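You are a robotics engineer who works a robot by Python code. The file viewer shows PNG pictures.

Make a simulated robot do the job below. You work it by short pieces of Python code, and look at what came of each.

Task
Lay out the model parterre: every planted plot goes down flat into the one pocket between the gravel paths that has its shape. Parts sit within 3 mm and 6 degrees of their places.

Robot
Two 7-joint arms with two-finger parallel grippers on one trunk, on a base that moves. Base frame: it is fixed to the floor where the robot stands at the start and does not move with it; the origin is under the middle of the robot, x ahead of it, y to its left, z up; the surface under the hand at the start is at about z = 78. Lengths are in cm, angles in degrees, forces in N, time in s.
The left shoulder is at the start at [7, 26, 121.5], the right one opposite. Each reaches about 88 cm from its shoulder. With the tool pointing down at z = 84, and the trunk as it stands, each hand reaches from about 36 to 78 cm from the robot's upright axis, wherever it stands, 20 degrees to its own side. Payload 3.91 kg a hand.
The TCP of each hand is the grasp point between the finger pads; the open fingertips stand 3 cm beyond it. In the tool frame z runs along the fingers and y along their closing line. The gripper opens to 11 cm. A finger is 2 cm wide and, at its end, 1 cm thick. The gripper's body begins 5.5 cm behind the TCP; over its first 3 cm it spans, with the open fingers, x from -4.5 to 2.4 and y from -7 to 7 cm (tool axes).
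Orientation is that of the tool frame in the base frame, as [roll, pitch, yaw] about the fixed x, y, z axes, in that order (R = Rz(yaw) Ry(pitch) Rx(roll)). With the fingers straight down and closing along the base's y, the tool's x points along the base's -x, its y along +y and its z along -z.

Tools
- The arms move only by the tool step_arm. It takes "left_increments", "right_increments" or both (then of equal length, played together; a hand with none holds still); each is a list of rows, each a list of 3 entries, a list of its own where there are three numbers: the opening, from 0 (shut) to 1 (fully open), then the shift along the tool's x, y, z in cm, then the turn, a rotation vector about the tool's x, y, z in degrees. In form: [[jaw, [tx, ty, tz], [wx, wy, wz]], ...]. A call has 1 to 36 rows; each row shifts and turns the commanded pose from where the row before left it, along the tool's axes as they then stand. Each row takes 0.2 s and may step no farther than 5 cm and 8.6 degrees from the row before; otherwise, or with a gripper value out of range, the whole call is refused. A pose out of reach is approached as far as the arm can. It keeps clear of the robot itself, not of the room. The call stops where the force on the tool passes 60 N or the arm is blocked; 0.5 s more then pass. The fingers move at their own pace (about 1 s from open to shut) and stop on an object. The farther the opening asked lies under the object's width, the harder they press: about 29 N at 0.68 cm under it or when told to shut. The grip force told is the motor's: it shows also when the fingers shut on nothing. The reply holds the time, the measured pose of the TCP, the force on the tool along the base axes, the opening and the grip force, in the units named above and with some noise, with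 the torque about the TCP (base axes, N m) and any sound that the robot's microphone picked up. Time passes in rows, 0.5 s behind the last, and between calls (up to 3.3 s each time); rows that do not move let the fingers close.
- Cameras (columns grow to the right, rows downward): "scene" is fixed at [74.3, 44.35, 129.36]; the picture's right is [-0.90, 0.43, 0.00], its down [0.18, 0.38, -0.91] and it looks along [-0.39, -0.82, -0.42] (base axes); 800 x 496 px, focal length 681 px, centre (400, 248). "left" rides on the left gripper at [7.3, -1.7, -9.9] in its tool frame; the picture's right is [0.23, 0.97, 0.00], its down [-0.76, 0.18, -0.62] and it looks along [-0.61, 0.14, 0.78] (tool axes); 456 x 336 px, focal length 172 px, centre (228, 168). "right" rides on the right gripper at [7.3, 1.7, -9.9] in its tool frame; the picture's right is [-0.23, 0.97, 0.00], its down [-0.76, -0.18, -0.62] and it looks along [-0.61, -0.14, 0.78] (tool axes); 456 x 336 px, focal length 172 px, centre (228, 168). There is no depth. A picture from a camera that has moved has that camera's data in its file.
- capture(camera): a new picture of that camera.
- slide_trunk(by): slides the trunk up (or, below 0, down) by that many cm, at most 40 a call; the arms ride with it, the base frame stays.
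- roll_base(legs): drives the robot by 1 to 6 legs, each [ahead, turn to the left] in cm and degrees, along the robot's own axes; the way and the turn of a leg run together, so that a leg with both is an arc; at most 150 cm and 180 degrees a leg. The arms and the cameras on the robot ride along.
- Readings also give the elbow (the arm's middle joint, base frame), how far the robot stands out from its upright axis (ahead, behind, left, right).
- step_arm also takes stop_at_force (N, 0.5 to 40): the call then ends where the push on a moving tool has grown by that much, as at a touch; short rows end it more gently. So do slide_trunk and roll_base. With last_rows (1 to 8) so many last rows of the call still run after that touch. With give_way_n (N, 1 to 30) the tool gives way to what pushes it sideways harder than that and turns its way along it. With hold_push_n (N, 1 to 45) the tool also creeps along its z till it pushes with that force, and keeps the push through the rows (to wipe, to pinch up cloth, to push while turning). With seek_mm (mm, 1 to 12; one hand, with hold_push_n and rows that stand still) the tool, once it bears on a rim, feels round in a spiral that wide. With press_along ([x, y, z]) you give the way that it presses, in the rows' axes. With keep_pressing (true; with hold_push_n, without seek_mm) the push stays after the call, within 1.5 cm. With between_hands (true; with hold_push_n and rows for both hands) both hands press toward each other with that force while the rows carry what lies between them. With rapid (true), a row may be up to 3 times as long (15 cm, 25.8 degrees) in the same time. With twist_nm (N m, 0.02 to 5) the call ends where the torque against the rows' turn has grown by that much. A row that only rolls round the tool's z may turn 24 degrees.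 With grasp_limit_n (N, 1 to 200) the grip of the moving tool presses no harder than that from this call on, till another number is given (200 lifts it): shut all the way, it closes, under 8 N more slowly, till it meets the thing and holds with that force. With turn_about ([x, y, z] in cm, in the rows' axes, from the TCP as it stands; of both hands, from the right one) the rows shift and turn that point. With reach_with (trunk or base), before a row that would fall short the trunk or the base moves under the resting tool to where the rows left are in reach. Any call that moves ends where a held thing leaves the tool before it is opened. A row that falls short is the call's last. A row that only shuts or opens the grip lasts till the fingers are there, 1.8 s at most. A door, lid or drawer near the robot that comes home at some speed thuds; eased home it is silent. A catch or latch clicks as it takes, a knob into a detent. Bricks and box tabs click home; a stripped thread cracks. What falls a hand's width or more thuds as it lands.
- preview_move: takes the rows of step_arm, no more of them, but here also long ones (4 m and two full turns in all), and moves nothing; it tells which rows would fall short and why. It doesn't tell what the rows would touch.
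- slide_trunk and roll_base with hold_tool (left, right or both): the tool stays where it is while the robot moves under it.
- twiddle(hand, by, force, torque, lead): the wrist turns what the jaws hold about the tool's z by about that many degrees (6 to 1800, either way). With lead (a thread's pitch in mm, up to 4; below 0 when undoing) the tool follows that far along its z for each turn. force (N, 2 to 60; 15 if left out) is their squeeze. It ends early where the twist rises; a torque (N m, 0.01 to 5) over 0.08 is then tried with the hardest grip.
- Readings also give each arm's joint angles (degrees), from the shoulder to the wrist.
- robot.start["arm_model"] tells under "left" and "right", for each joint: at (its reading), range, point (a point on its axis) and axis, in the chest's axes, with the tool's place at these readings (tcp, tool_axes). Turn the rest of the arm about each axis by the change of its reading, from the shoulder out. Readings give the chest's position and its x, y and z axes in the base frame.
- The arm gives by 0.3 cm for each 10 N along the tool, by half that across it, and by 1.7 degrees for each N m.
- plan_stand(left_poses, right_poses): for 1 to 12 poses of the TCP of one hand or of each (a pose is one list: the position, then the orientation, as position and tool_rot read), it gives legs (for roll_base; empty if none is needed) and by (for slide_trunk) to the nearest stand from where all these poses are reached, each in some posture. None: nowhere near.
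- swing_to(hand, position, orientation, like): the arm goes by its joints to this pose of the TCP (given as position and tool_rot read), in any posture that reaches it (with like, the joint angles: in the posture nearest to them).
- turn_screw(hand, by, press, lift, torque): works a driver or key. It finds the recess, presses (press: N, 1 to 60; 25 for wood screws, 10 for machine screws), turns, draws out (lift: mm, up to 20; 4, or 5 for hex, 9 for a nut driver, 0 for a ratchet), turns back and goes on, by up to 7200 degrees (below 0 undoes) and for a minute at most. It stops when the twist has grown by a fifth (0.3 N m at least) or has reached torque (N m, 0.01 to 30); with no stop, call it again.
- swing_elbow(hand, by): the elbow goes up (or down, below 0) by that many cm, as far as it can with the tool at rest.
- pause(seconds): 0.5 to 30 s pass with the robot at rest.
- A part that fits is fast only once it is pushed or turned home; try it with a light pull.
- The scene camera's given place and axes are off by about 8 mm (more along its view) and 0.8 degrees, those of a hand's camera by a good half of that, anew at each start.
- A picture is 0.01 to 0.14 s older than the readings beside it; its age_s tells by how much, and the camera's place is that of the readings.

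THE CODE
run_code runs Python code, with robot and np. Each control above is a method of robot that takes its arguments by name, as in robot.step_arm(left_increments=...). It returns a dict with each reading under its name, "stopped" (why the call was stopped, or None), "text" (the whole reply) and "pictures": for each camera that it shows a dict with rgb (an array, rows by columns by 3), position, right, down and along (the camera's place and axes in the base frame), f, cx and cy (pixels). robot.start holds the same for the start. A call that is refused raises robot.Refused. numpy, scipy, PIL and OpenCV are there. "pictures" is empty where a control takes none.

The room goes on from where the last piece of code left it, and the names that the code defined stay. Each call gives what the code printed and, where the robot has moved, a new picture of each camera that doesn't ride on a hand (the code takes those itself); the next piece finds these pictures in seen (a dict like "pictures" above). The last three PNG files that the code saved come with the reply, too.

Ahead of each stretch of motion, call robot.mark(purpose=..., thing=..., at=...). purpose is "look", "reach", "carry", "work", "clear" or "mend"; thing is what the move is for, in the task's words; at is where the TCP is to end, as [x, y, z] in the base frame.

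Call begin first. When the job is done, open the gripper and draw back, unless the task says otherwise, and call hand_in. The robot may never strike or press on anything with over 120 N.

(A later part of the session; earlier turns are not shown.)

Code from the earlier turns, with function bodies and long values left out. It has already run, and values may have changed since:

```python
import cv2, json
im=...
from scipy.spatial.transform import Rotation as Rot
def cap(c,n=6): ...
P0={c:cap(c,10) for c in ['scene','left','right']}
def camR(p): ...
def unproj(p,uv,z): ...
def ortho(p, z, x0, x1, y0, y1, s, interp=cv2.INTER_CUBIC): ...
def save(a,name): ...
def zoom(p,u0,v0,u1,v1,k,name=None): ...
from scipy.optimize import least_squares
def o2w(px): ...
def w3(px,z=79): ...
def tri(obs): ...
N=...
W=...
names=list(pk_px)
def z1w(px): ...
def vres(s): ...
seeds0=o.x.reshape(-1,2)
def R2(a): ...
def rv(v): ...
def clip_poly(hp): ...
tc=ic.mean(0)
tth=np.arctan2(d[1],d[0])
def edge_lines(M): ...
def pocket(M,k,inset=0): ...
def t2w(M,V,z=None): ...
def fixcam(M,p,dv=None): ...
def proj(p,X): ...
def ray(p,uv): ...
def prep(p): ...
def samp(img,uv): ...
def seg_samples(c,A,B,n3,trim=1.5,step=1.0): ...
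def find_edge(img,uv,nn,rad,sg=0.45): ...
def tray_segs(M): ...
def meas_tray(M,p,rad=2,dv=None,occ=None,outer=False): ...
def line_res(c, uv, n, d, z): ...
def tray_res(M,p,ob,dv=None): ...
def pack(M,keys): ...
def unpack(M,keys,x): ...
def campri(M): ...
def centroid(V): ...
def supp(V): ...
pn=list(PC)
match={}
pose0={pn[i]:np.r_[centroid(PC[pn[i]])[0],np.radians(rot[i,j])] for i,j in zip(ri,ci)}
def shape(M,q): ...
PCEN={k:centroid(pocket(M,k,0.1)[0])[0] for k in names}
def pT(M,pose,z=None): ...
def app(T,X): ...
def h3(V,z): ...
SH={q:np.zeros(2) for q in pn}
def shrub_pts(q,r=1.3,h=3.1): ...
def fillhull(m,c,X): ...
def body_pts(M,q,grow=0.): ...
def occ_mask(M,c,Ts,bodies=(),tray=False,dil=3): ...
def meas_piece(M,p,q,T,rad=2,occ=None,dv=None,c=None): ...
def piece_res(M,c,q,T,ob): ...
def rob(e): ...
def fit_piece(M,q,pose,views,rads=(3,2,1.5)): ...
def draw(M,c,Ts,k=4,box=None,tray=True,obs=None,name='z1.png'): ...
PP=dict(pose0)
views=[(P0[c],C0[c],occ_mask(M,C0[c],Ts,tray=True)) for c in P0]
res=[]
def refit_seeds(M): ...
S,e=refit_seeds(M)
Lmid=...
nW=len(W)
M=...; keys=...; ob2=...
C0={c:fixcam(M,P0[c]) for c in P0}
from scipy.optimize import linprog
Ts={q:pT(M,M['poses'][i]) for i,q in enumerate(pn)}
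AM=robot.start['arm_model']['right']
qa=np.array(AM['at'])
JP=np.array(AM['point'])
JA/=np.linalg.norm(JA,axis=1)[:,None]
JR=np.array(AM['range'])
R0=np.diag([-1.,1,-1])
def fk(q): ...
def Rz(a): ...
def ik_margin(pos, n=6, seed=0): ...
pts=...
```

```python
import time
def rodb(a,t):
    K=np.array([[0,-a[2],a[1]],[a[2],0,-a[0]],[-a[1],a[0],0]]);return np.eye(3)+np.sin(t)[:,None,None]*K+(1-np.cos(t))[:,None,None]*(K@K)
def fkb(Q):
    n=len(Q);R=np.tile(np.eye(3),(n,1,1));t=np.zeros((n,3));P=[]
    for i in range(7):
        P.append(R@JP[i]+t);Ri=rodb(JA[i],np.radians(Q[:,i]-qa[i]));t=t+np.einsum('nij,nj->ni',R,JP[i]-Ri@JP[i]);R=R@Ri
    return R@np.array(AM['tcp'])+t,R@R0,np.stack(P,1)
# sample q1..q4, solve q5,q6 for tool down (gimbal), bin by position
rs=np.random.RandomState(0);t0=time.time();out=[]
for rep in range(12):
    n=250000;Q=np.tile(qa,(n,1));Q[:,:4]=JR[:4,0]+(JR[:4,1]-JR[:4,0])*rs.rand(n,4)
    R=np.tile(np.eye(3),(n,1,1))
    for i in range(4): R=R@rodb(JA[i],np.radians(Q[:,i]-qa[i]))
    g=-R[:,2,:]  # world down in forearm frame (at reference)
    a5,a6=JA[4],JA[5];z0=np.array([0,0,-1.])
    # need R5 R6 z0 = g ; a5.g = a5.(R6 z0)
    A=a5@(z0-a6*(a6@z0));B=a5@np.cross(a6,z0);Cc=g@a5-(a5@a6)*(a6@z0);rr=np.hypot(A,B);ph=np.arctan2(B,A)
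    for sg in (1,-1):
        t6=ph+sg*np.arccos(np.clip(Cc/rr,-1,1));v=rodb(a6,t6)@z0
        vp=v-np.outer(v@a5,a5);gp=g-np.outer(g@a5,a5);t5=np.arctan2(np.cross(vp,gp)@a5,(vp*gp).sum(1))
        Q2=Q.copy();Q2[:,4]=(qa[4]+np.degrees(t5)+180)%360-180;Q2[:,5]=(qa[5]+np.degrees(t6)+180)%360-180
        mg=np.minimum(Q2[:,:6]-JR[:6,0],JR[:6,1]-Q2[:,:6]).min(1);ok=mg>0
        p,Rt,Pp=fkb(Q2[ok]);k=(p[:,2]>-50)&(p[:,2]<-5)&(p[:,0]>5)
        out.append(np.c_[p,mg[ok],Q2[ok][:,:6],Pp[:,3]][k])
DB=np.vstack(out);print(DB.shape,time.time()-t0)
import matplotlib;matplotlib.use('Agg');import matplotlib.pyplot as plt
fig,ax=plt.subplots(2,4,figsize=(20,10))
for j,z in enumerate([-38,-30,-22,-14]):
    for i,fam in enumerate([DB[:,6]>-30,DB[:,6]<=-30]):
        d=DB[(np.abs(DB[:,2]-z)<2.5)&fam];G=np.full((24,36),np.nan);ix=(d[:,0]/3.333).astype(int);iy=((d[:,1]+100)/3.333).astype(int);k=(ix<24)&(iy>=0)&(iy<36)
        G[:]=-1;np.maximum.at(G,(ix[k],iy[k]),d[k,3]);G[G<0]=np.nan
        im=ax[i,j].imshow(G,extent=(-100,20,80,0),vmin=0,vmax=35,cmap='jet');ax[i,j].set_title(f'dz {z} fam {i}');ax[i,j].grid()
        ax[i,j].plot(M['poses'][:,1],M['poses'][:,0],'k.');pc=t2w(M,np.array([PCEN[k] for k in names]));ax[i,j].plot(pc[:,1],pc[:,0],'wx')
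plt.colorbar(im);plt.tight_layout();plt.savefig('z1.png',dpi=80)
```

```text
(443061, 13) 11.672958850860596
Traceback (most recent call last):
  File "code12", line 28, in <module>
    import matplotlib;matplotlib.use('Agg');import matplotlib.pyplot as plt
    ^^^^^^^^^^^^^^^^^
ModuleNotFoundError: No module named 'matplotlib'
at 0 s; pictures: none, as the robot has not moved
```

```python
def mmap(d):
    G=np.full((20,24),-1.);ix=(d[:,0]/4).astype(int);iy=((d[:,1]+92)/4).astype(int);k=(ix<20)&(iy>=0)&(iy<24);np.maximum.at(G,(ix[k],iy[k]),d[k,3]);return G
for z in [-38,-28,-18]:
    for i,fam in enumerate([DB[:,6]>-30,DB[:,6]<=-30]):
        G=mmap(DB[(np.abs(DB[:,2]-z)<2.5)&fam]);print('dz',z,'fam',i);print('   '+''.join(f'{-90+4*j:4d}' for j in range(24)))
        for r in range(5,19):print(f'{4*r+2:3d}'+''.join('   .' if g<0 else f'{g:4.0f}' for g in G[r]))
```

```text
8   5   2   1   2   2   4   6   4
 62   .   .   .   .   .   .  12  25  27  21  21  22  23  19  16  12   8   5   7   9  11   9  11   7
 66   .   .   .   .   .   .   .   1  16  26  22  22  22  20  19  19  17  16  16  16  17  14  11   6
 70   .   .   .   .   .   .   .   .   .   6  15  26  20  24  24  21  22  19  22  20  15   9   6   1
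 74   .   .   .   .   .   .   .   .   .   .   .   .   .  11  24   5  20  15  14   9   9   .   .   .
dz -38 fam 1
    -90 -86 -82 -78 -74 -70 -66 -62 -58 -54 -50 -46 -42 -38 -34 -30 -26 -22 -18 -14 -10  -6  -2   2
 22  18  31  47  49  47  45  45  38  31  26  19  13   8   4   .   .   .   .   .   4   6   9   9   5
 26  10  28  29  44  46  46  44  40  33  28  22  17  12   7   4   1   2   3   4   8  11  14  12   8
 30   3  22  27  27  26  38  35  32  30  24  23  22  17  13  11   8   9   9   9  12  15  18  17  13
 34   .   8  25  25  25  24  24  23  24  24  22  23  21  18  18  14  13  13  14  16  21  21  19  13
 38   .   .  25  25  24  26  25  24  23  23  24  23  21  23  20  20  20  21  22  22  24  23  21  16
 42   .   .   8  23  26  24  25  23  23  24  24  24  23  23  24  23  23  24  24  23  25  25  24  17
 46   .   .   .  12  24  23  25  24  25  25  24  24  23  23  24  24  24  22  24  25  24  24  23  17
 50   .   .   .   .  16  23  24  25  23  24  24  24  23  24  24  24  24  25  24  24  25  25  22  17
 54   .   .   .   .   .  19  22  24  25  23  25  25  25  24  24  24  25  23  25  24  25  25  21  16
 58   .   .   .   .   .   .   5  20  22  23  24  24  23  24  25  24  24  25  25  23  23  23  19  12
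 62   .   .   .   .   .   .   .   1  17  21  23  23  25  22  23  24  24  23  24  23  22  20  14   8
 66   .   .   .   .   .   .   .   .   .   6  18  20  20  21  22  22  24  21  21  22  16  15   8   .
 70   .   .   .   .   .   .   .   .   .   .   .   .   4  11  18  18  18  19  19   9   1   .   .   .
 74   .   .   .   .   .   .   .   .   .   .   .   .   .   .   .   .   .   .   .   .   .   .   .   .
dz -28 fam 0
    -90 -86 -82 -78 -74 -70 -66 -62 -58 -54 -50 -46 -42 -38 -34 -30 -26 -22 -18 -14 -10  -6  -2   2
 22  32  38  37  39  38  38  37  29  22  15   8   2   .   .   .   .   .   .   .   .   .   .   .   .
 26  20  37  40  39  37  37  37  32  25  19  13   7   3   .   .   .   .   .   .   .   .   .   .   .
 30  18  26  36  36  38  35  36  36  31  24  18  12   8   4   0   .   .   .   .   .   .   .   .   .
 34  17  20  26  35  36  36  36  34  33  30  24  19  14  11   7   4   1   .   .   .   .   .   .   .
 38   .  19  22  26  31  32  34  31  31  30  27  23  18  15  11   8   2   .   .   .   .   .   .   .
 42   .  14  20  22  26  29  29  29  28  26  25  22  18  15   9   5   1   .   .   .   .   .   .   .
 46   .   .  20  19  22  26  26  28  27  27  26  22  16  14   7   4   0   .   .   .   .   .   .   .
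 50   .   .   .  19  18  21  24  25  25  26  25  21  16  14   9   3   0   .   .   .   .   .   .   .
 54   .   .   .   .  18  17  20  23  22  24  23  22  18  14  11   7   2   .   .   .   .   .   .   .
 58   .   .   .   .   .  17  19  19  21  23  23  22  20  13  12   6   3   1   .   .   .   .   .   .
 62   .   .   .   .   .   .  18  17  19  20  22  21  21  18  14  11   7   4   1   .   .   .   4   2
 66   .   .   .   .   .   .   .  17  16  18  17  18  18  19  19  13  12   7   6   5   9  11   8   4
 70   .   .   .   .   .   .   .   .   .  20  20  18  19  18  18  15  17  17  13  17  15  10   7   2
 74   .   .   .   .   .   .   .   .   .   .   .  20  16  18  20  18  18  19  16  15  11   9   .   .
dz -28 fam 1
    -90 -86 -82 -78 -74 -70 -66 -62 -58 -54 -50 -46 -42 -38 -34 -30 -26 -22 -18 -14 -10  -6  -2   2
 22  34  41  40  39  37  35  34  29  22  16   9   3   .   .   .   .   .   .   .   .   .   0   6   4
 26  23  34  40  39  36  36  37  29  26  19  11   5   0   .   .   .   .   .   .   .   1   5  11  11
 30   6  25  32  34  37  35  36  36  26  15  11   7   6   2   .   .   .   .   1   2   7  12  15  14
 34   .  11  23  28  25  21  26  19  11   7   9  10  12   9   6   5   5   4   7   9  14  20  20  16
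 38   .   .  12  17  19  18  12  10  11   9  12  15  16  15  15  13  12  13  14  19  22  23  23  16
 42   .   .   4  12  13  13  13  13  12  13  14  14  15  18  18  20  20  20  21  23  24  26  24  19
 46   .   .   .  10  12  13  13  12  14  14  15  16  16  17  18  21  22  22  23  25  26  26  25  19
 50   .   .   .   .  11  14  15  16  16  13  17  16  18  17  21  21  22  22  23  24  25  26  23  20
 54   .   .   .   .   .  12  16  15  15  16  16  19  19  20  20  21  21  23  23  24  24  25  21  16
 58   .   .   .   .   .   .  10  14  15  18  17  19  19  20  20  20  21  22  21  22  24  23  17  14
 62   .   .   .   .   .   .   .   3  13  15  16  16  19  17  20  20  21  22  22  21  19  21  15  12
 66   .   .   .   .   .   .   .   .   .   6  15  14  15  17  17  19  19  20  19  18  20  17  11   4
 70   .   .   .   .   .   .   .   .   .   .   .   .  11  14  14  17  15  16  17  16   9   1   .   .
 74   .   .   .   .   .   .   .   .   .   .   .   .   .   .   .   .   .   .   .   .   .   .   .   .
dz -18 fam 0
    -90 -86 -82 -78 -74 -70 -66 -62 -58 -54 -50 -46 -42 -38 -34 -30 -26 -22 -18 -14 -10  -6  -2   2
 22  32  33  34  36  34  35  32  25  18  12   5   .   .   .   .   .   .   .   .   .   .   .   .   .
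 26  30  34  35  38  35  38  36  31  25  17  10   4   .   .   .   .   .   .   .   .   .   .   .   .
 30  22  34  36  34  36  39  38  34  28  21  14   9   5   0   .   .   .   .   .   .   .   .   .   .
 34  14  28  32  33  35  35  35  36  29  27  22  15  10   7   4   2   1   1   .   .   .   .   .   .
 38   .  16  26  31  31  33  34  33  34  32  27  22  19  14  11   9   8   4   .   .   .   .   .   .
 42   .  13  18  26  29  31  31  29  33  29  26  21  19  18  15  11   8   3   .   .   .   .   .   .
 46   .   .  15  19  25  27  30  28  30  28  25  20  17  17  14  11   4   2   .   .   .   .   .   .
 50   .   .  12  13  21  22  27  27  27  28  26  22  16  14  10   7   4   .   .   .   .   .   .   .
 54   .   .   .  14  14  17  24  21  24  26  24  21  18  15   9   5   2   .   .   .   .   .   .   .
 58   .   .   .   .  13  16  14  18  22  22  21  21  19  15  13   6   3   .   .   .   .   .   .   .
 62   .   .   .   .   .  14  14  13  15  19  21  20  20  17  15   9   7   2   .   .   .   .   .   2
 66   .   .   .   .   .   .   .  14  12  12  15  14  17  15  17  14  10   7   7   4   4   4   5   4
 70   .   .   .   .   .   .   .   .  13  15  14  11  11  13  11  11  10  10  10  11  10  10   6   2
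 74   .   .   .   .   .   .   .   .   .   .   .  16  13  15  13  13  14  14  14  13  12  10   .   .
dz -18 fam 1
    -90 -86 -82 -78 -74 -70 -66 -62 -58 -54 -50 -46 -42 -38 -34 -30 -26 -22 -18 -14 -10  -6  -2   2
 22  35  34  32  29  27  26  26  22  19  11   5   .   .   .   .   .   .   .   .   .   .   .   4  10
 26  31  33  31  28  29  28  28  27  24  17   8   2   .   .   .   .   .   .   .   .   .   4   9  13
 30  24  28  30  29  29  27  26  24  22  12   7   2   2   .   .   .   .   .   .   1   5   9  16  15
 34  15  24  24  24  24  22  18  11  12   5   .   4   8   6   4   1   1   2   5   8  12  16  20  20
 38   .  21  19  19  17  13  13   7   4   .   4   6  11  10  12  10   9  10  12  15  18  23  23  21
 42   .   .  14  16  14  10   6   3   2   5   7   9  11  13  17  18  18  18  21  18  26  28  25  20
 46   .   .   8  12  10   5   4   5   4   8   9  10  12  14  17  18  20  23  24  26  25  27  25  21
 50   .   .   .   3   9   6   7   7   7   8  11  11  12  16  17  18  20  23  22  25  26  26  23  20
 54   .   .   .   .   6   4   6   8  10   9  11  12  13  15  17  17  19  21  22  22  24  25  24  17
 58   .   .   .   .   .   1   1   7   8   9  11  13  12  12  16  16  17  20  21  20  22  21  18  14
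 62   .   .   .   .   .   .   .   .   6   7  11  11  12  13  16  16  19  18  20  20  21  17  16  12
 66   .   .   .   .   .   .   .   .   .   .   6   7  10  14  14  13  16  16  16  18  15  16  10   2
 70   .   .   .   .   .   .   .   .   .   .   .   .   6  10   9  10   9  11  11  12   4   .   .   .
 74   .   .   .   .   .   .   .   .   .   .   .   .   .   .   .   .   .   .   .   .   .   .   .   .
at 0 s; pictures: none, as the robot has not moved
```

```python
np.set_printoptions(suppress=True,linewidth=200)
for P in [(39,-50,-18),(39,-55,-34),(39,-12,-36),(64,-15,-38),(54,-66,-38),(34,-28,-35)]:
    d=DB[np.linalg.norm(DB[:,:3]-P,axis=1)<2.5];print(P,len(d))
    for lo in range(-150,150,20):
        e=d[(d[:,6]>=lo)&(d[:,6]<lo+20)]
        if len(e): print('   ',e[e[:,3].argmax(),3:].round(0))
```

```text
(39, -50, -18) 136
    [   4.  143.   69. -143.  119.  -80.   14.   18.  -61.   11.]
    [  7. -23. 140. -14. 117. -32.  23.  21. -51.  25.]
    [ 23. -20. 123.   7. 117. -61.  20.  17. -57.  19.]
    [ 24. -29. 123.  12. 117. -59.  16.  20. -57.  17.]
    [  8. -33. 115.  32. 121. -76.  16.  19. -60.  13.]
    [  1. 108.  -4.  89. 120.  83.  16.  43. -26.  12.]
    [ 22. 120.  -1. 106. 119.  62.  19.  40. -28.  18.]
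    [ 25. 123.   2. 113. 117.  54.  19.  39. -30.  19.]
    [ 17. 139.   8. 130. 123.  28.  21.  33. -34.  27.]
(39, -55, -34) 162
    [  14.  110.   73. -133.  100.  -65.    1.   20.  -62.    2.]
    [  17.   97.   76. -120.  100.  -67.   -2.   19.  -62.   -0.]
    [  13.   89.   79. -109.  106.  -71.   -6.   17.  -63.   -1.]
    [  5.  78.  75. -90.  98. -79.  -5.  19. -62.  -3.]
    [  2.  58.  77. -68. 102. -82.  -8.  17. -62.  -5.]
    [ 17. -49. 130. -11. 108. -21.   8.  27. -55.  13.]
    [ 23. -43. 114.   6. 108. -48.   5.  20. -60.   9.]
    [ 18. -48. 112.  12. 110. -50.   2.  20. -61.   8.]
    [ 11. -55. 107.  31. 105. -63.   3.  19. -62.   5.]
    [ 13.  91.   9. 109. 106.  71.  -4.  44. -35.  -1.]
    [ 25. 105.  13. 122. 104.  53.   6.  43. -37.   8.]
    [ 16. 107.  15. 131. 108.  42.   3.  42. -38.   9.]
(39, -12, -36) 32
    [  13.  105.    9. -134.  126.  -47.   -9.   44.  -30.    8.]
    [  23.   98.   13. -121.  121.  -61.   -8.   44.  -32.    4.]
    [   9.   87.   20. -109.  123.  -75.  -13.   43.  -36.   -3.]
(64, -15, -38) 114
    [  15.   92.    5. -132.   58.  -54.   22.   45.  -27.   -1.]
    [  23.   91.    7. -124.   62.  -60.   16.   45.  -28.   -1.]
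    [  10.   84.    3. -107.   42.  -74.    8.   45.  -25.   -5.]
    [  5.  76.   1. -85.  28. -79. -10.  44. -24.  -9.]
    [  4.  75.  -2. -54.  11. -80. -38.  44. -22.  -8.]
    [   5.   50.   -8.  -31.   50.   68. -110.   37.  -19.  -22.]
    [  11.   52.  -12.  -22.   42.   71. -101.   38.  -17.  -21.]
    [   9.   43.   -8.    3.   60.  -32. -106.   35.  -21.  -25.]
    [  10.   53.   -7.   13.   43.  -71. -105.   39.  -22.  -20.]
    [  4.  74. -19.  47.  10.  79. -39.  43. -16.  -8.]
    [  5.  75. -18.  52.   9.  79. -35.  43. -16.  -8.]
    [  5.  77. -17.  79.  13.  79. -10.  43. -18.  -8.]
    [  3.  80. -20.  91.  25.  80.  -0.  43. -16.  -6.]
    [  1.  95. -22. 141.  54.  50.  30.  43. -14.   1.]
(54, -66, -38) 249
    [  14.   81.   43. -133.   22.  -59.   41.   36.  -50.   -7.]
    [  22.   80.   45. -124.   28.  -62.   31.   35.  -51.   -6.]
    [  14.   80.   49. -109.   31.  -70.   19.   33.  -53.   -6.]
    [  8.  75.  52. -90.  32. -76.   5.  32. -54.  -6.]
    [  4.  74.  43. -54.   7. -80. -26.  36. -50.  -6.]
    [  4.  72.  44. -49.   6. -79. -29.  35. -51.  -7.]
    [  8.  66.  44. -22.  10. -75. -51.  34. -52.  -9.]
    [ 13.  58.  45.   4.  15. -67. -69.  31. -53. -12.]
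    [ 23.  50.  42.  23.  26. -61. -84.  30. -52. -16.]
    [ 20.  46.  33.  33.  39. -48. -95.  31. -48. -19.]
    [  6.  72.  31.  55.   8.  76. -45.  37. -48.  -8.]
    [  4.  74.  34.  83.  10.  80. -18.  36. -49.  -8.]
    [  6.  80.  29. 104.  29.  78.   4.  38. -47.  -6.]
    [ 19.  87.  29. 128.  45.  61.  23.  39. -47.  -4.]
    [ 17.  85.  33. 130.  30.  65.  29.  37. -49.  -5.]
(34, -28, -35) 65
    [  11.  102.   38. -136.  133.  -54.  -17.   38.  -47.    5.]
    [  10.   91.   44. -116.  134.  -71.  -16.   36.  -50.   -1.]
    [   6.   84.   46. -108.  137.  -78.  -18.   35.  -51.   -4.]
    [  3. 105. -20. 142. 136.  45. -19.  42. -15.   7.]
at 0 s; pictures: none, as the robot has not moved
```

```python
def Tof(pos,psi):
    T=np.eye(4);T[:3,:3]=Rz(psi)@R0;T[:3,3]=pos;return T
def inc(Ta,Tb,jaw):
    D_=np.linalg.inv(Ta)@Tb;return [float(jaw),[float(v) for v in D_[:3,3]],[float(v) for v in np.degrees(Rot.from_matrix(D_[:3,:3]).as_rotvec())]]
Tst=Tof([38.85,-50.45,105.42],0)
for k,v in pts.items():
    r=robot.preview_move(right_increments=[inc(Tst,Tof([38.85,-55,88],60),.4),inc(Tof([38.85,-55,88],60),Tof(v,120),.4)]);print(k,r['text'],'\n')
print(r.keys())
```

```text
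greenB right hand would fall short: row 2 (row 2: joint 1 at its end (1 is at the shoulder); short by 12.9 cm and 31.0 degrees; the last pose is in reach with the trunk moved by -5.0 cm; with reach_with the robot looks for a place from which the rows are in reach) 

blueB right hand would fall short: row 2 (row 2: joint 1 at its end (1 is at the shoulder); short by 11.5 cm and 30.0 degrees; another posture of the arm reaches the last pose; with reach_with the robot looks for a place from which the rows are in reach) 

greenA right hand would fall short: row 2 (row 2: joint 1 at its end (1 is at the shoulder); short by 6.9 cm and 21.0 degrees; another posture of the arm reaches the last pose; with reach_with the robot looks for a place from which the rows are in reach) 

red right hand would fall short: row 2 (row 2: joint 1, 2 at its end (1 is at the shoulder); short by 29.2 cm and 36.0 degrees; another posture of the arm reaches the last pose; with reach_with the robot looks for a place from which the rows are in reach) 

yellow right hand would fall short: row 2 (row 2: joint 1, 2 at its end (1 is at the shoulder); short by 18.9 cm and 26.0 degrees; another posture of the arm reaches the last pose; with reach_with the robot looks for a place from which the rows are in reach) 

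A5 every row is in reach 

A1 every row is in reach 

brownA every row is in reach 

dict_keys(['stopped', 'text', 'every row is in reach', 'pictures'])
at 0 s; pictures: scene
```

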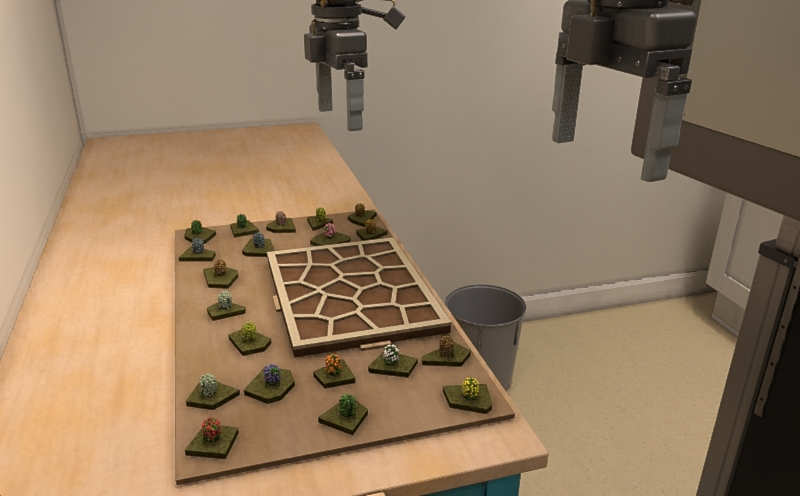

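```python
from scipy.optimize import minimize
F1=DB[(DB[:,6]<-95)&(DB[:,5]<88)&(DB[:,8]<0)]
def ik1(pos):
    d=F1[np.argsort(np.linalg.norm(F1[:,:3]-pos,axis=1))[:40]];q0=d[d[:,3].argmax(),4:10]
    def eq(x):
        p,R,_,_=fk(np.r_[x[:6]*57.3,qa[6]]);return np.r_[(p-pos)/50,R[0,2],R[1,2]]
    def iq(x): return np.r_[x[:6]-JR[:6,0]/57.3-x[6],JR[:6,1]/57.3-x[:6]-x[6],-x[2]-1.5]
    o=minimize(lambda x:-x[6],np.r_[q0/57.3,0],constraints=[{'type':'eq','fun':eq},{'type':'ineq','fun':iq}],method='SLSQP',options={'maxiter':40})
    if np.abs(eq(o.x)).max()>1e-3: return -99,None,None
    q=np.r_[o.x[:6]*57.3,0];R=fk(q)[1];psi0=np.degrees(np.arctan2(-R[1,0],-R[0,0]))
    return o.x[6]*57.3,q,psi0
pc=t2w(M,np.array([PCEN[k] for k in names]));PK=dict(zip(names,pc))
pts={'greenB':(58.8,-69.3,82.9),'blueB':(60.5,-61.6,82.9),'red':(67.4,-15.8,82.9),'yellow':(39,-10.7,88),'brownC':(37.2,-19,88),'A5':(*PK['A5'][:2],88),'A4':(*PK['A4'][:2],88),'A3':(*PK['A3'][:2],88),'A1':(*PK['A1'][:2],88),'ochre':(31.2,-57.3,88),'brownA':(29.8,-64.8,88)}
for (bx,by,bh,tz) in [(0,0,10,0),(0,0,13,0),(0,0,10,-4),(3,0,0,0),(3,0,0,-4),(2.5,0.1,6,0),(2,.1,8,0),(2,.2,10,2)]:
    print((bx,by,bh,tz),{k:round(ik1(Rz(-bh)@(np.array(v)-[bx,by,121.5+tz]))[0]) for k,v in pts.items()})
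for k,v in pts.items():
    m,q,ps=ik1(Rz(-8)@(np.array(v)-[2,0,121.5]));print(k,round(m),q.round(0),round(ps+8))
# base outline and shelf edge in the left picture
for z in [0,10,20,30]:
    print(z,unproj(C0['left'],np.array([[740,138],[600,60],[880,60]])/3,z)[:,:2].round(1).tolist(),'shelf',unproj(C0['left'],np.array([[295,5],[670,180]])/3,z)[:,:2].round(1).tolist())
```

```text
(0, 0, 10, 0) {'greenB': -6, 'blueB': 22, 'red': 24, 'yellow': 12, 'brownC': 3, 'A5': 2, 'A4': 2, 'A3': 6, 'A1': 13, 'ochre': 23, 'brownA': 29}
(0, 0, 13, 0) {'greenB': -1, 'blueB': 23, 'red': 24, 'yellow': 9, 'brownC': 1, 'A5': 0, 'A4': 0, 'A3': 4, 'A1': 16, 'ochre': 27, 'brownA': 34}
(0, 0, 10, -4) {'greenB': -7, 'blueB': 19, 'red': 22, 'yellow': 9, 'brownC': 0, 'A5': -2, 'A4': -2, 'A3': 2, 'A1': 3, 'ochre': 9, 'brownA': 13}
(3, 0, 0, 0) {'greenB': -11, 'blueB': 20, 'red': 23, 'yellow': 16, 'brownC': 7, 'A5': 4, 'A4': 4, 'A3': 7, 'A1': 12, 'ochre': 11, 'brownA': 14}
(3, 0, 0, -4) {'greenB': -9, 'blueB': 19, 'red': 22, 'yellow': 12, 'brownC': 3, 'A5': 1, 'A4': 0, 'A3': 3, 'A1': 5, 'ochre': 2, 'brownA': 3}
(2.5, 0.1, 6, 0) {'greenB': -2, 'blueB': 23, 'red': 24, 'yellow': 11, 'brownC': 2, 'A5': 0, 'A4': 0, 'A3': 4, 'A1': 10, 'ochre': 19, 'brownA': 24}
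(2, 0.1, 8, 0) {'greenB': 0, 'blueB': 23, 'red': 24, 'yellow': 10, 'brownC': 2, 'A5': 0, 'A4': 0, 'A3': 3, 'A1': 12, 'ochre': 22, 'brownA': 28}
(2, 0.2, 10, 2) {'greenB': 2, 'blueB': 25, 'red': 25, 'yellow': 10, 'brownC': 2, 'A5': 1, 'A4': 1, 'A3': 5, 'A1': 16, 'ochre': 27, 'brownA': 37}
greenB 0 [  74.   48. -147.   12.  -44.   59.    0.] 95
blueB 23 [  85.   55. -124.   39.  -61.   26.    0.] 91
red 24 [  90.   18. -123.   64.  -60.   14.    0.] 148
yellow 10 [ 108.    9. -137.  134.  -45.  -13.    0.] -151
brownC 2 [ 109.   21. -145.  142.  -43.  -22.    0.] -159
A5 0 [ 110.   42. -147.  144.  -50.  -23.    0.] 184
A4 0 [ 112.   57. -147.  144.  -56.  -22.    0.] 172
A3 3 [ 116.   76. -144.  141.  -66.  -17.    0.] 157
A1 12 [ 65.  97. -86. 129. -72. -11.   0.] 129
ochre 22 [ 58. 106. -86. 118. -62.  -5.   0.] 109
brownA 28 [ 52. 109. -86. 105. -56.   4.   0.] 95
0 [[28.1, 8.5], [22.8, -19.6], [11.3, 29.9]] shelf [[27.5, -71.8], [38.0, -3.3]]
10 [[27.8, 7.5], [22.9, -18.3], [12.3, 27.2]] shelf [[27.2, -66.3], [36.9, -3.4]]
20 [[27.4, 6.5], [23.0, -17.0], [13.3, 24.4]] shelf [[27.0, -60.8], [35.8, -3.4]]
30 [[27.1, 5.5], [23.1, -15.7], [14.4, 21.7]] shelf [[26.7, -55.2], [34.6, -3.4]]
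at 0 s; pictures: none, as the robot has not moved
```

```python
def ik1(pos,zd=(0,0,-1)):
    zd=np.array(zd,float);d=F1[np.argsort(np.linalg.norm(F1[:,:3]-(pos-19*(zd-[0,0,-1])),axis=1))[:40]];q0=d[d[:,3].argmax(),4:10]
    def eq(x):
        p,R,_,_=fk(np.r_[x[:6]*57.3,qa[6]]);return np.r_[(p-pos)/50,R[:2,2]-zd[:2]]
    def iq(x): return np.r_[x[:6]-JR[:6,0]/57.3-x[6],JR[:6,1]/57.3-x[:6]-x[6],-x[2]-1.5]
    o=minimize(lambda x:-x[6],np.r_[q0/57.3,0],constraints=[{'type':'eq','fun':eq},{'type':'ineq','fun':iq}],method='SLSQP',options={'maxiter':40})
    if np.abs(eq(o.x)).max()>1e-3: return -99,np.zeros(7),0
    q=np.r_[o.x[:6]*57.3,0];R=fk(q)[1];psi0=np.degrees(np.arctan2(-R[1,0],-R[0,0]))%360
    return o.x[6]*57.3,q,psi0
PSI0={}
for i,q in enumerate(pn):
    a=[ik1(np.r_[M['poses'][i,:2],z-121.5]) for z in (82.9,89)];b=[ik1(np.r_[PK[match[q]][:2],z-121.5]) for z in (84.4,89)]
    PSI0[q]=a[0][2];PSI0[match[q]]=b[0][2]
    print(q,[round(t[0]) for t in a],a[0][1][:6].round(0),round(a[0][2]),'|',match[q],[round(t[0]) for t in b],b[0][1][:6].round(0),round(b[0][2]),'turn',round((np.degrees(M['tray'][2]-M['poses'][i,2])+180)%360-180))
for lean in [8,12,15,18]:
    s=np.sin(np.radians(lean));zd=(.77*s,-.64*s,-np.cos(np.radians(lean)))
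    print(lean,[(round(t[0]),t[1].round(0),round(t[2])) for t in [ik1(np.r_[np.array([58.8,-69.3,z-3-121.5])-3*np.array(zd)],zd) for z in (82.9,89)]])
```

```text
brownA [21, 9] [ 58.  91. -86.  96. -63.  -2.] 94 | D5 [24, 22] [  95.   37. -123.   99.  -60.   -0.] 151 turn -143
ochre [21, 6] [  98.   87. -126.  108.  -63.   -8.] 109 | C3 [23, 20] [  96.   53. -124.  111.  -61.   -6.] 145 turn -64
limeA [23, 14] [  94.   78. -124.   81.  -61.    5.] 94 | D3 [23, 21] [  96.   49. -124.   97.  -61.    1.] 136 turn -3
pink [23, 14] [  96.   76. -124.   96.  -61.   -2.] 109 | B2 [21, 17] [  98.   65. -126.  116.  -63.   -9.] 137 turn -20
mauve [24, 17] [  90.   67. -123.   64.  -60.   14.] 91 | C4 [23, 21] [  96.   45. -124.  109.  -61.   -5.] 151 turn 157
greenA [22, 17] [  82.   49. -125.   30.  -62.   31.] 80 | D1 [23, 19] [  96.   61. -124.   91.  -61.    3.] 120 turn 73
blueA [24, 19] [  91.   58. -123.   66.  -60.   13.] 102 | B5 [23, 19] [  95.   41. -124.  121.  -61.  -12.] 165 turn -165
greenB [-99, -23] [0. 0. 0. 0. 0. 0.] 0 | B4 [22, 18] [  96.   51. -125.  121.  -62.  -12.] 156 turn -64
blueB [-5, -1] [  80.   31. -152.   16.  -44.   56.] 106 | D2 [23, 20] [  96.   55. -124.   93.  -61.    2.] 127 turn -75
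brownB [23, 20] [  89.   42. -124.   53.  -61.   19.] 107 | C2 [23, 19] [  97.   58. -124.  104.  -61.   -3.] 135 turn -31
sageA [24, 21] [  90.   36. -123.   64.  -60.   14.] 122 | B3 [22, 19] [  97.   59. -125.  118.  -62.  -10.] 146 turn 163
limeB [25, 22] [  91.   31. -122.   75.  -59.    9.] 136 | C1 [22, 18] [  98.   66. -125.  103.  -62.   -3.] 125 turn -24
purple [25, 23] [  91.   20. -122.   76.  -59.    9.] 148 | A3 [16, 11] [  90.   63. -117.  128.  -68.  -17.] 152 turn -143
sageB [23, 21] [  88.   11. -124.   48.  -61.   21.] 133 | C5 [24, 22] [  96.   38. -123.  110.  -60.   -6.] 159 turn -137
red [19, 19] [  84.   -4. -128.   29.  -64.   29.] 131 | A5 [14, 9] [  88.   43. -115.  130.  -70.  -18.] 175 turn 23
greenC [25, 25] [  92.   13. -122.   89.  -59.    3.] 166 | A2 [19, 14] [  95.   72. -124.  125.  -65.  -15.] 139 turn -124
orange [25, 24] [  93.   24. -122.   97.  -59.   -1.] 161 | B1 [21, 16] [  99.   72. -126.  110.  -63.   -7.] 126 turn 82
white [24, 24] [  93.   26. -123.  113.  -60.   -9.] 174 | A1 [20, 13] [ 100.   77. -127.  119.  -64.  -11.] 129 turn 39
brownC [18, 11] [  88.   25. -119.  126.  -66.  -18.] 187 | D4 [24, 21] [  96.   45. -123.   99.  -60.   -1.] 143 turn -134
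yellow [24, 21] [  93.   10. -123.  118.  -60.  -12.] 194 | A4 [13, 8] [  87.   53. -114.  131.  -71.  -18.] 166 turn -78
8 [(1, array([  77.,   38., -146.,   13.,  -40.,   50.,    0.]), 100), (7, array([  86.,   40., -140.,   17.,  -56.,   43.,    0.]), 86)]
12 [(22, array([  80.,   44., -125.,   24.,  -51.,   27.,    0.]), 86), (25, array([  90.,   48., -122.,   33.,  -59.,   21.,    0.]), 83)]
15 [(32, array([  81.,   49., -115.,   34.,  -52.,   14.,    0.]), 84), (27, array([  91.,   53., -120.,   43.,  -57.,   13.,    0.]), 86)]
18 [(34, array([  81.,   53., -113.,   43.,  -50.,    7.,    0.]), 86), (29, array([  92.,   56., -118.,   50.,  -55.,    6.,    0.]), 88)]
at 0 s; pictures: none, as the robot has not moved
```

```python
SR,SHH=0.98,2.7
def shrub_hull(off,r,h):
    a=np.linspace(0,2*np.pi,24,endpoint=False);c=np.stack([np.cos(a),np.sin(a)],1)
    return np.vstack([h3(c*r*.7+off,0.1),h3(c*r+off,0.7),h3(c*r+off,h-1.0),h3(c*r*.85+off,h-.45),h3(c*r*.5+off,h-.1),h3(c*r*.1+off,h)])
def sdf_hull(uvh,G):
    hl=cv2.convexHull(uvh.astype(np.float32))[:,0].astype(float);e=np.roll(hl,-1,0)-hl;n=np.stack([e[:,1],-e[:,0]],1);n/=np.linalg.norm(n,axis=1)[:,None]+1e-9
    if ((hl.mean(0)-hl[0])@n[0])>0:n=-n
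    return (G@n.T-(hl*n).sum(1)).max(1)
def shrub_data(c,p,T,off,r,h,extra=None):
    prep(p);uv=proj(c,app(T,shrub_hull(off,r,h)));H,Wd=p['gray'].shape
    sc=c['f']/((T[:3,3]-c['position'])@c['R'][:,2])
    if sc<=0: return None
    lo=np.floor(uv.min(0)-.9*sc).astype(int).clip(0,[Wd,H]);hi=np.ceil(uv.max(0)+.9*sc).astype(int).clip(0,[Wd,H])
    if (hi-lo).min()<6 or uv.min()<0 or uv[:,0].max()>Wd or uv[:,1].max()>H: return None
    yy,xx=np.mgrid[lo[1]:hi[1],lo[0]:hi[0]];G=np.c_[xx.ravel()+.5,yy.ravel()+.5];sd=sdf_hull(uv,G)/sc
    im=p['rgb'].astype(np.float32);b=cv2.GaussianBlur(im,(0,0),0.6)
    hp=np.abs(p['gray']-cv2.medianBlur(p['gray'].astype(np.float32),3));tex=cv2.GaussianBlur(hp,(0,0),0.8)
    L=np.log(b+15);F=np.stack([(L[...,0]-L[...,1])/.04,(L[...,1]-L[...,2])/.06,L[...,1]/.15,np.log(tex+1)/.5],-1)[yy.ravel(),xx.ravel()]
    ok=np.ones(len(G),bool) if extra is None else ~extra[yy.ravel(),xx.ravel()]
    fi=ok&(sd<-.25);bi=ok&(sd>.3)
    if fi.sum()<8 or bi.sum()<20 or ok[sd<.3].mean()<.7: return None
    from scipy.spatial import cKDTree
    df=cKDTree(F[fi]).query(F,3)[0].mean(1);db=cKDTree(F[bi]).query(F,3)[0].mean(1)
    w=np.clip((db-df)/(db+df+.3)*2,-1,1)*ok
    k=np.abs(sd)<.7
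    return G[k],w[k],sc
def fit_shrub(q,T,vs,off,r=SR,h=SHH,free=False,iters=3):
    x=np.r_[off,r,h]
    for it in range(iters):
        dat=[(c,shrub_data(c,p,T,x[:2],x[2],x[3],ex)) for p,c,ex in vs];dat=[d for d in dat if d[1] is not None]
        def f(y):
            y=np.r_[y,x[len(y):]]
            return sum((w*np.tanh(sdf_hull(proj(c,app(T,shrub_hull(y[:2],y[2],y[3]))),G)/0.8)).sum()/sc for c,(G,w,sc) in dat)+2*(y[:2]**2).sum()
        k=4 if free else 2;o=minimize(f,x[:k],method='Nelder-Mead',options={'initial_simplex':np.vstack([x[:k],x[:k]+.15*np.eye(k)]),'xatol':.005,'fatol':.01});x[:k]=o.x
    return x,len(dat)
def gmask(c):
    m=np.zeros(c['rgb'].shape[:2],np.uint8)
    if c['cam']=='right': cv2.fillPoly(m,[np.array([[293,114],[310,114],[400,190],[456,250],[456,336],[0,336],[100,215],[155,143],[176,145],[175,165],[156,215],[325,190],[293,140]])],1)
    if c['cam']=='left': cv2.fillPoly(m,[np.array([[150,115],[165,116],[165,140],[138,182],[456,215],[456,336],[0,336],[60,185],[125,130]])],1)
    return m>0
Ts={q:pT(M,M['poses'][i]) for i,q in enumerate(pn)}
vs=[(P0[c],C0[c],gmask(C0[c])) for c in P0];rr=[]
for q in pn:
    x,k=fit_shrub(q,Ts[q],vs,np.zeros(2),free=True);rr.append(x);print(q,x.round(2),k)
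rr=np.array(rr);print(np.median(rr,0))
for q,x in zip(pn,rr): SH[q]=x[:2]
def draw_shrubs(a,c,Ts,k,box,name):
    for q,T in Ts.items():
        uv=(proj(c,app(T,shrub_hull(SH[q],SR,SHH)))-box[:2])*k
        cv2.polylines(a,[cv2.convexHull(uv.astype(np.int32))],True,(255,255,255),1,cv2.LINE_AA)
    save(a,name)
SR,SHH=np.median(rr,0)[2:]
draw_shrubs(draw(M,C0['scene'],{},4,(160,190,530,480),name=None),C0['scene'],Ts,4,(160,190),'z1.png');draw_shrubs(draw(M,C0['right'],{},4,(90,0,456,200),name=None),C0['right'],Ts,4,(90,0),'z2.png')
```

```text
brownA [-0.37 -0.15  0.98  2.27] 2
ochre [ 0.33 -0.01  0.94  2.64] 2
limeA [-0.45  0.06  1.03  2.48] 2
pink [-0.08 -0.26  0.96  2.89] 2
mauve [-0.16  0.02  0.86  2.39] 2
greenA [0.08 0.07 0.72 2.1 ] 1
blueA [ 0.06 -0.17  0.88  2.56] 2
greenB [ 0.08 -0.19  0.83  2.05] 2
blueB [-0.28  0.15  0.93  2.53] 2
brownB [-0.18  0.03  0.85  2.42] 3
sageA [0.25 0.02 0.93 2.53] 3
limeB [-0.02  0.23  0.91  2.45] 1
purple [ 0.26 -0.03  0.92  2.47] 2
sageB [ 0.14 -0.35  0.93  2.62] 1
red [ 0.06 -0.07  0.93  2.5 ] 3
greenC [0.22 0.12 0.86 2.26] 3
orange [0.06 0.2  1.   2.57] 2
white [0.16 0.22 1.   2.63] 3
brownC [-0.22 -0.16  0.88  2.59] 3
yellow [0.39 0.02 1.01 2.52] 2
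[0.06117573 0.01815864 0.92777785 2.51363182]
at 0 s; pictures: z1.png, z2.png
```

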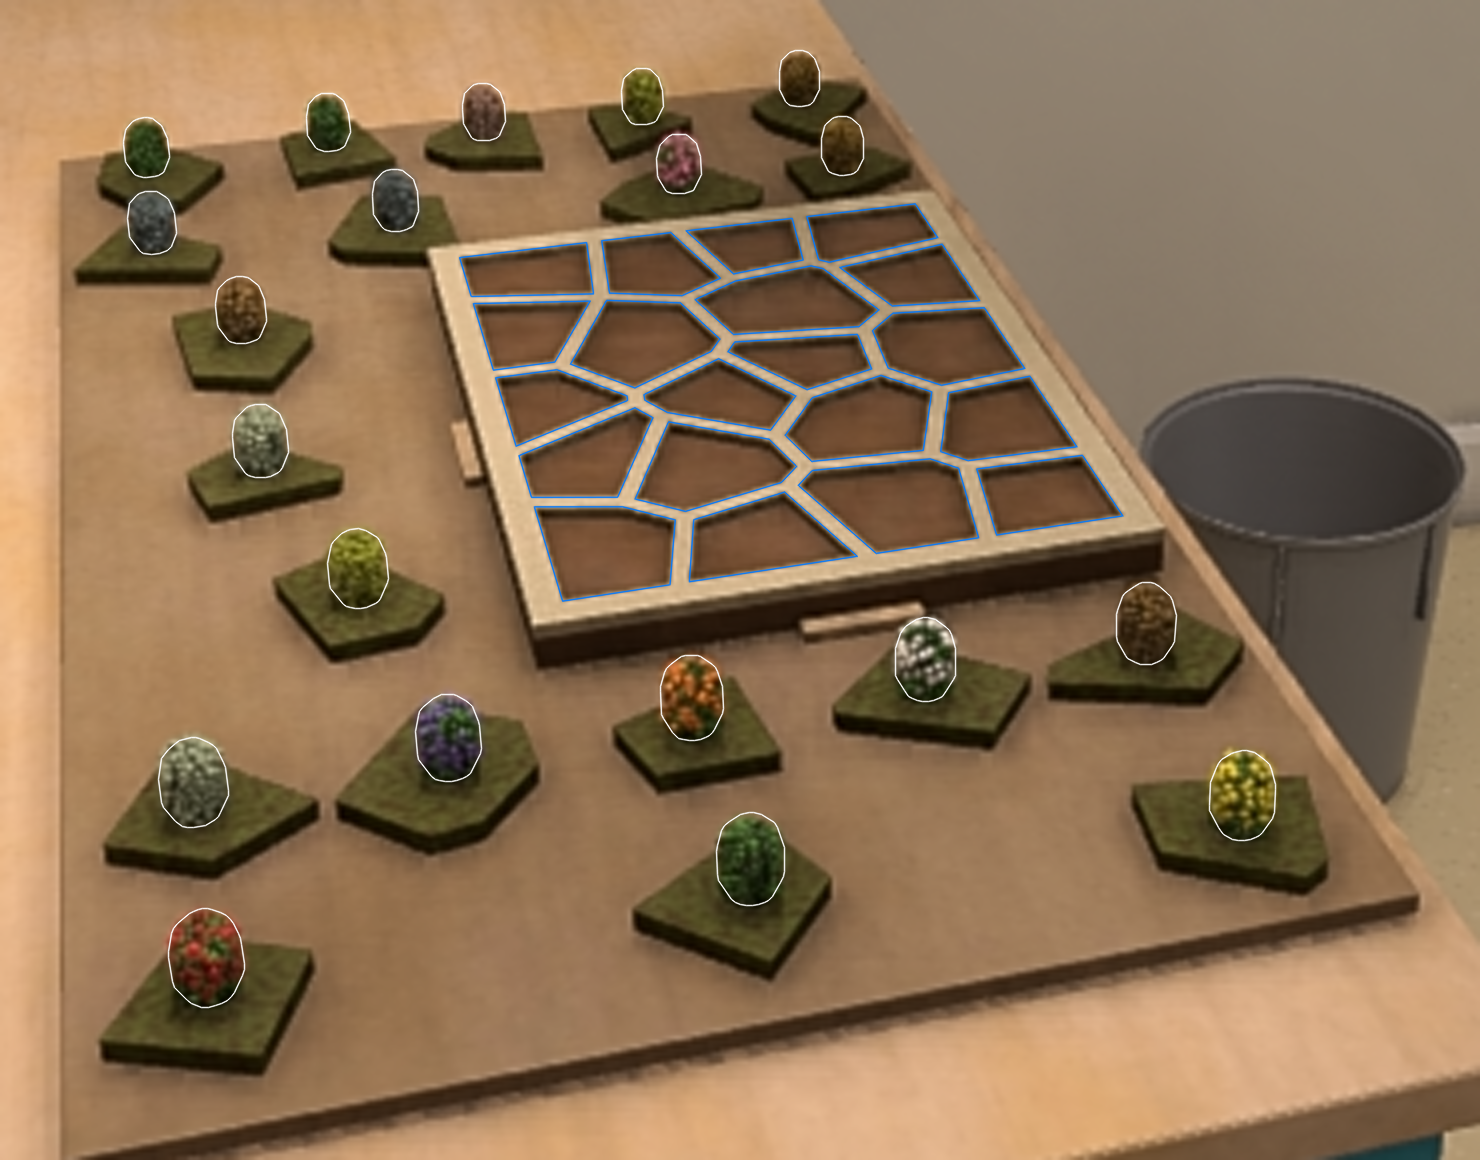

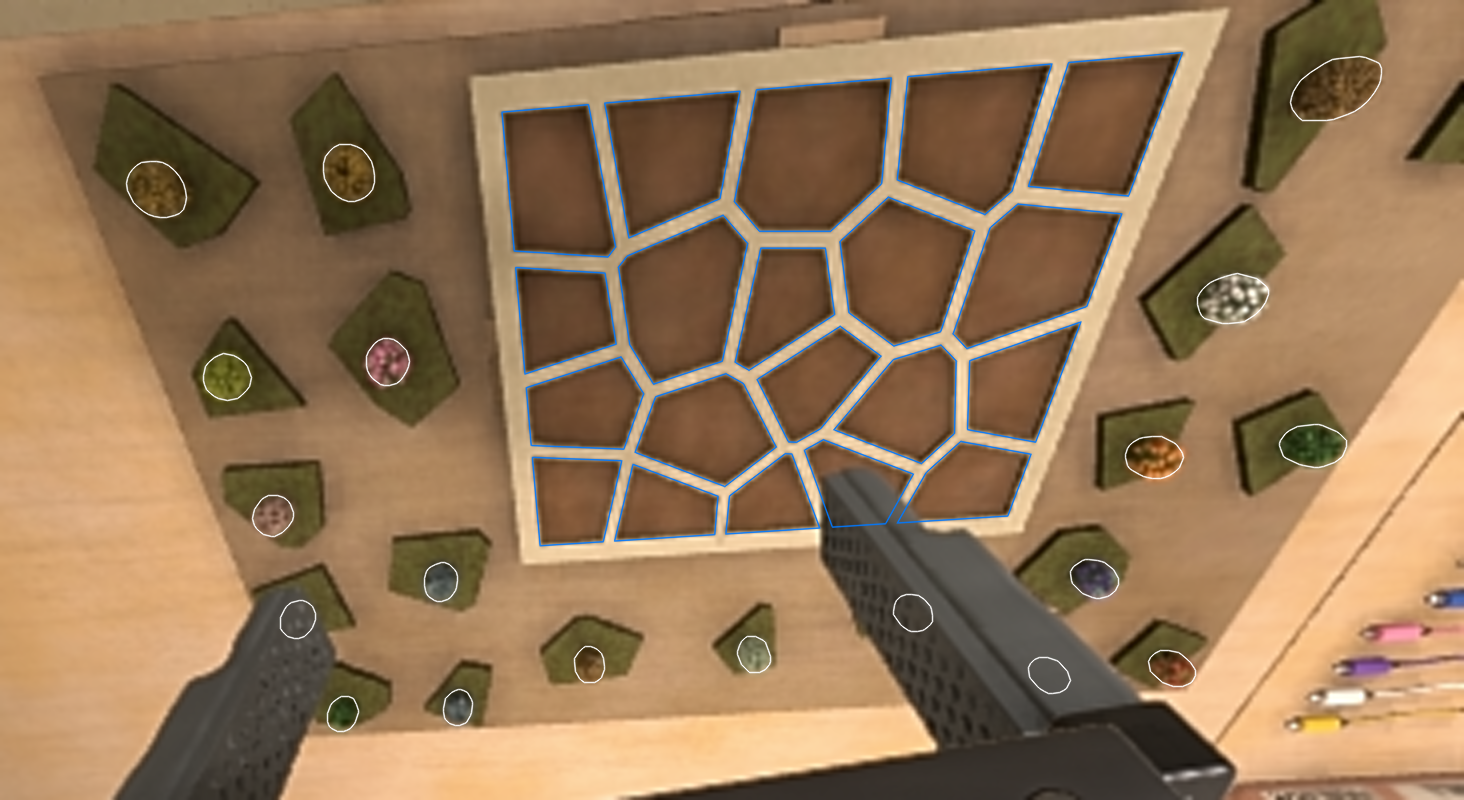

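```python
# nominal mount of the right camera in the tool frame
az=np.arctan2(0.1417,0.6071);el=np.arcsin(0.7819)
al=np.array([-np.cos(el)*np.cos(az),-np.cos(el)*np.sin(az),np.sin(el)]);rt=np.array([-np.sin(az),np.cos(az),0]);dn=np.cross(al,rt)
TM=np.eye(4);TM[:3,:3]=np.array([rt,dn,al]).T;TM[:3,3]=[7.3,1.7,-9.9];print(TM.round(4))
def Tcam(c): T=np.eye(4);T[:3,:3]=c['R'] if 'R' in c else camR(c);T[:3,3]=c['position'];return T
def tool_of(p): return Tcam(p)@np.linalg.inv(TM)
print(tool_of(P0['right']).round(4))
def finger_box(w,sg,z0=0.3,z1=3.0,t=1.0,hx=1.0):
    return np.array([[x,sg*(w/2+y),z] for z in (z0,z1) for x,y in [(-hx,0),(hx,0),(hx,t),(-hx,t)]])
def draw_fingers(a,c,Tt,w,k,box):
    for sg in (1,-1):
        uv=((proj(c,app(Tt,finger_box(w,sg,z0=-4.5)))-box[:2])*k-.5).round().astype(int)
        for i,j in [(0,4),(1,5),(2,6),(4,5),(5,6),(6,7),(7,4)]: cv2.line(a,tuple(uv[i]),tuple(uv[j]),(0,255,255),1,cv2.LINE_AA)
    return a
c=dict(P0['right']);c['R']=camR(c)
bx=(100,100,400,240)
a=draw_fingers(np.clip(zoom(c,*bx,5)*1.4,0,255).astype(np.uint8).copy(),c,tool_of(c),11,5,bx)
b=draw_fingers(np.clip(zoom(c,*bx,5)*1.4,0,255).astype(np.uint8).copy(),C0['right'],tool_of(c),11,5,bx)
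save(np.vstack([a,b]),'z1.png')
```

```text
[[-0.2273 -0.7614 -0.6071  7.3   ]
 [ 0.9738 -0.1777 -0.1417  1.7   ]
 [ 0.     -0.6234  0.7819 -9.9   ]
 [ 0.      0.      0.      1.    ]]
[[ -1.      -0.0001  -0.      38.7699]
 [ -0.0001   1.      -0.0001 -50.4802]
 [  0.      -0.0001  -1.     105.3899]
 [  0.       0.       0.       1.    ]]
at 0 s; pictures: z1.png
```

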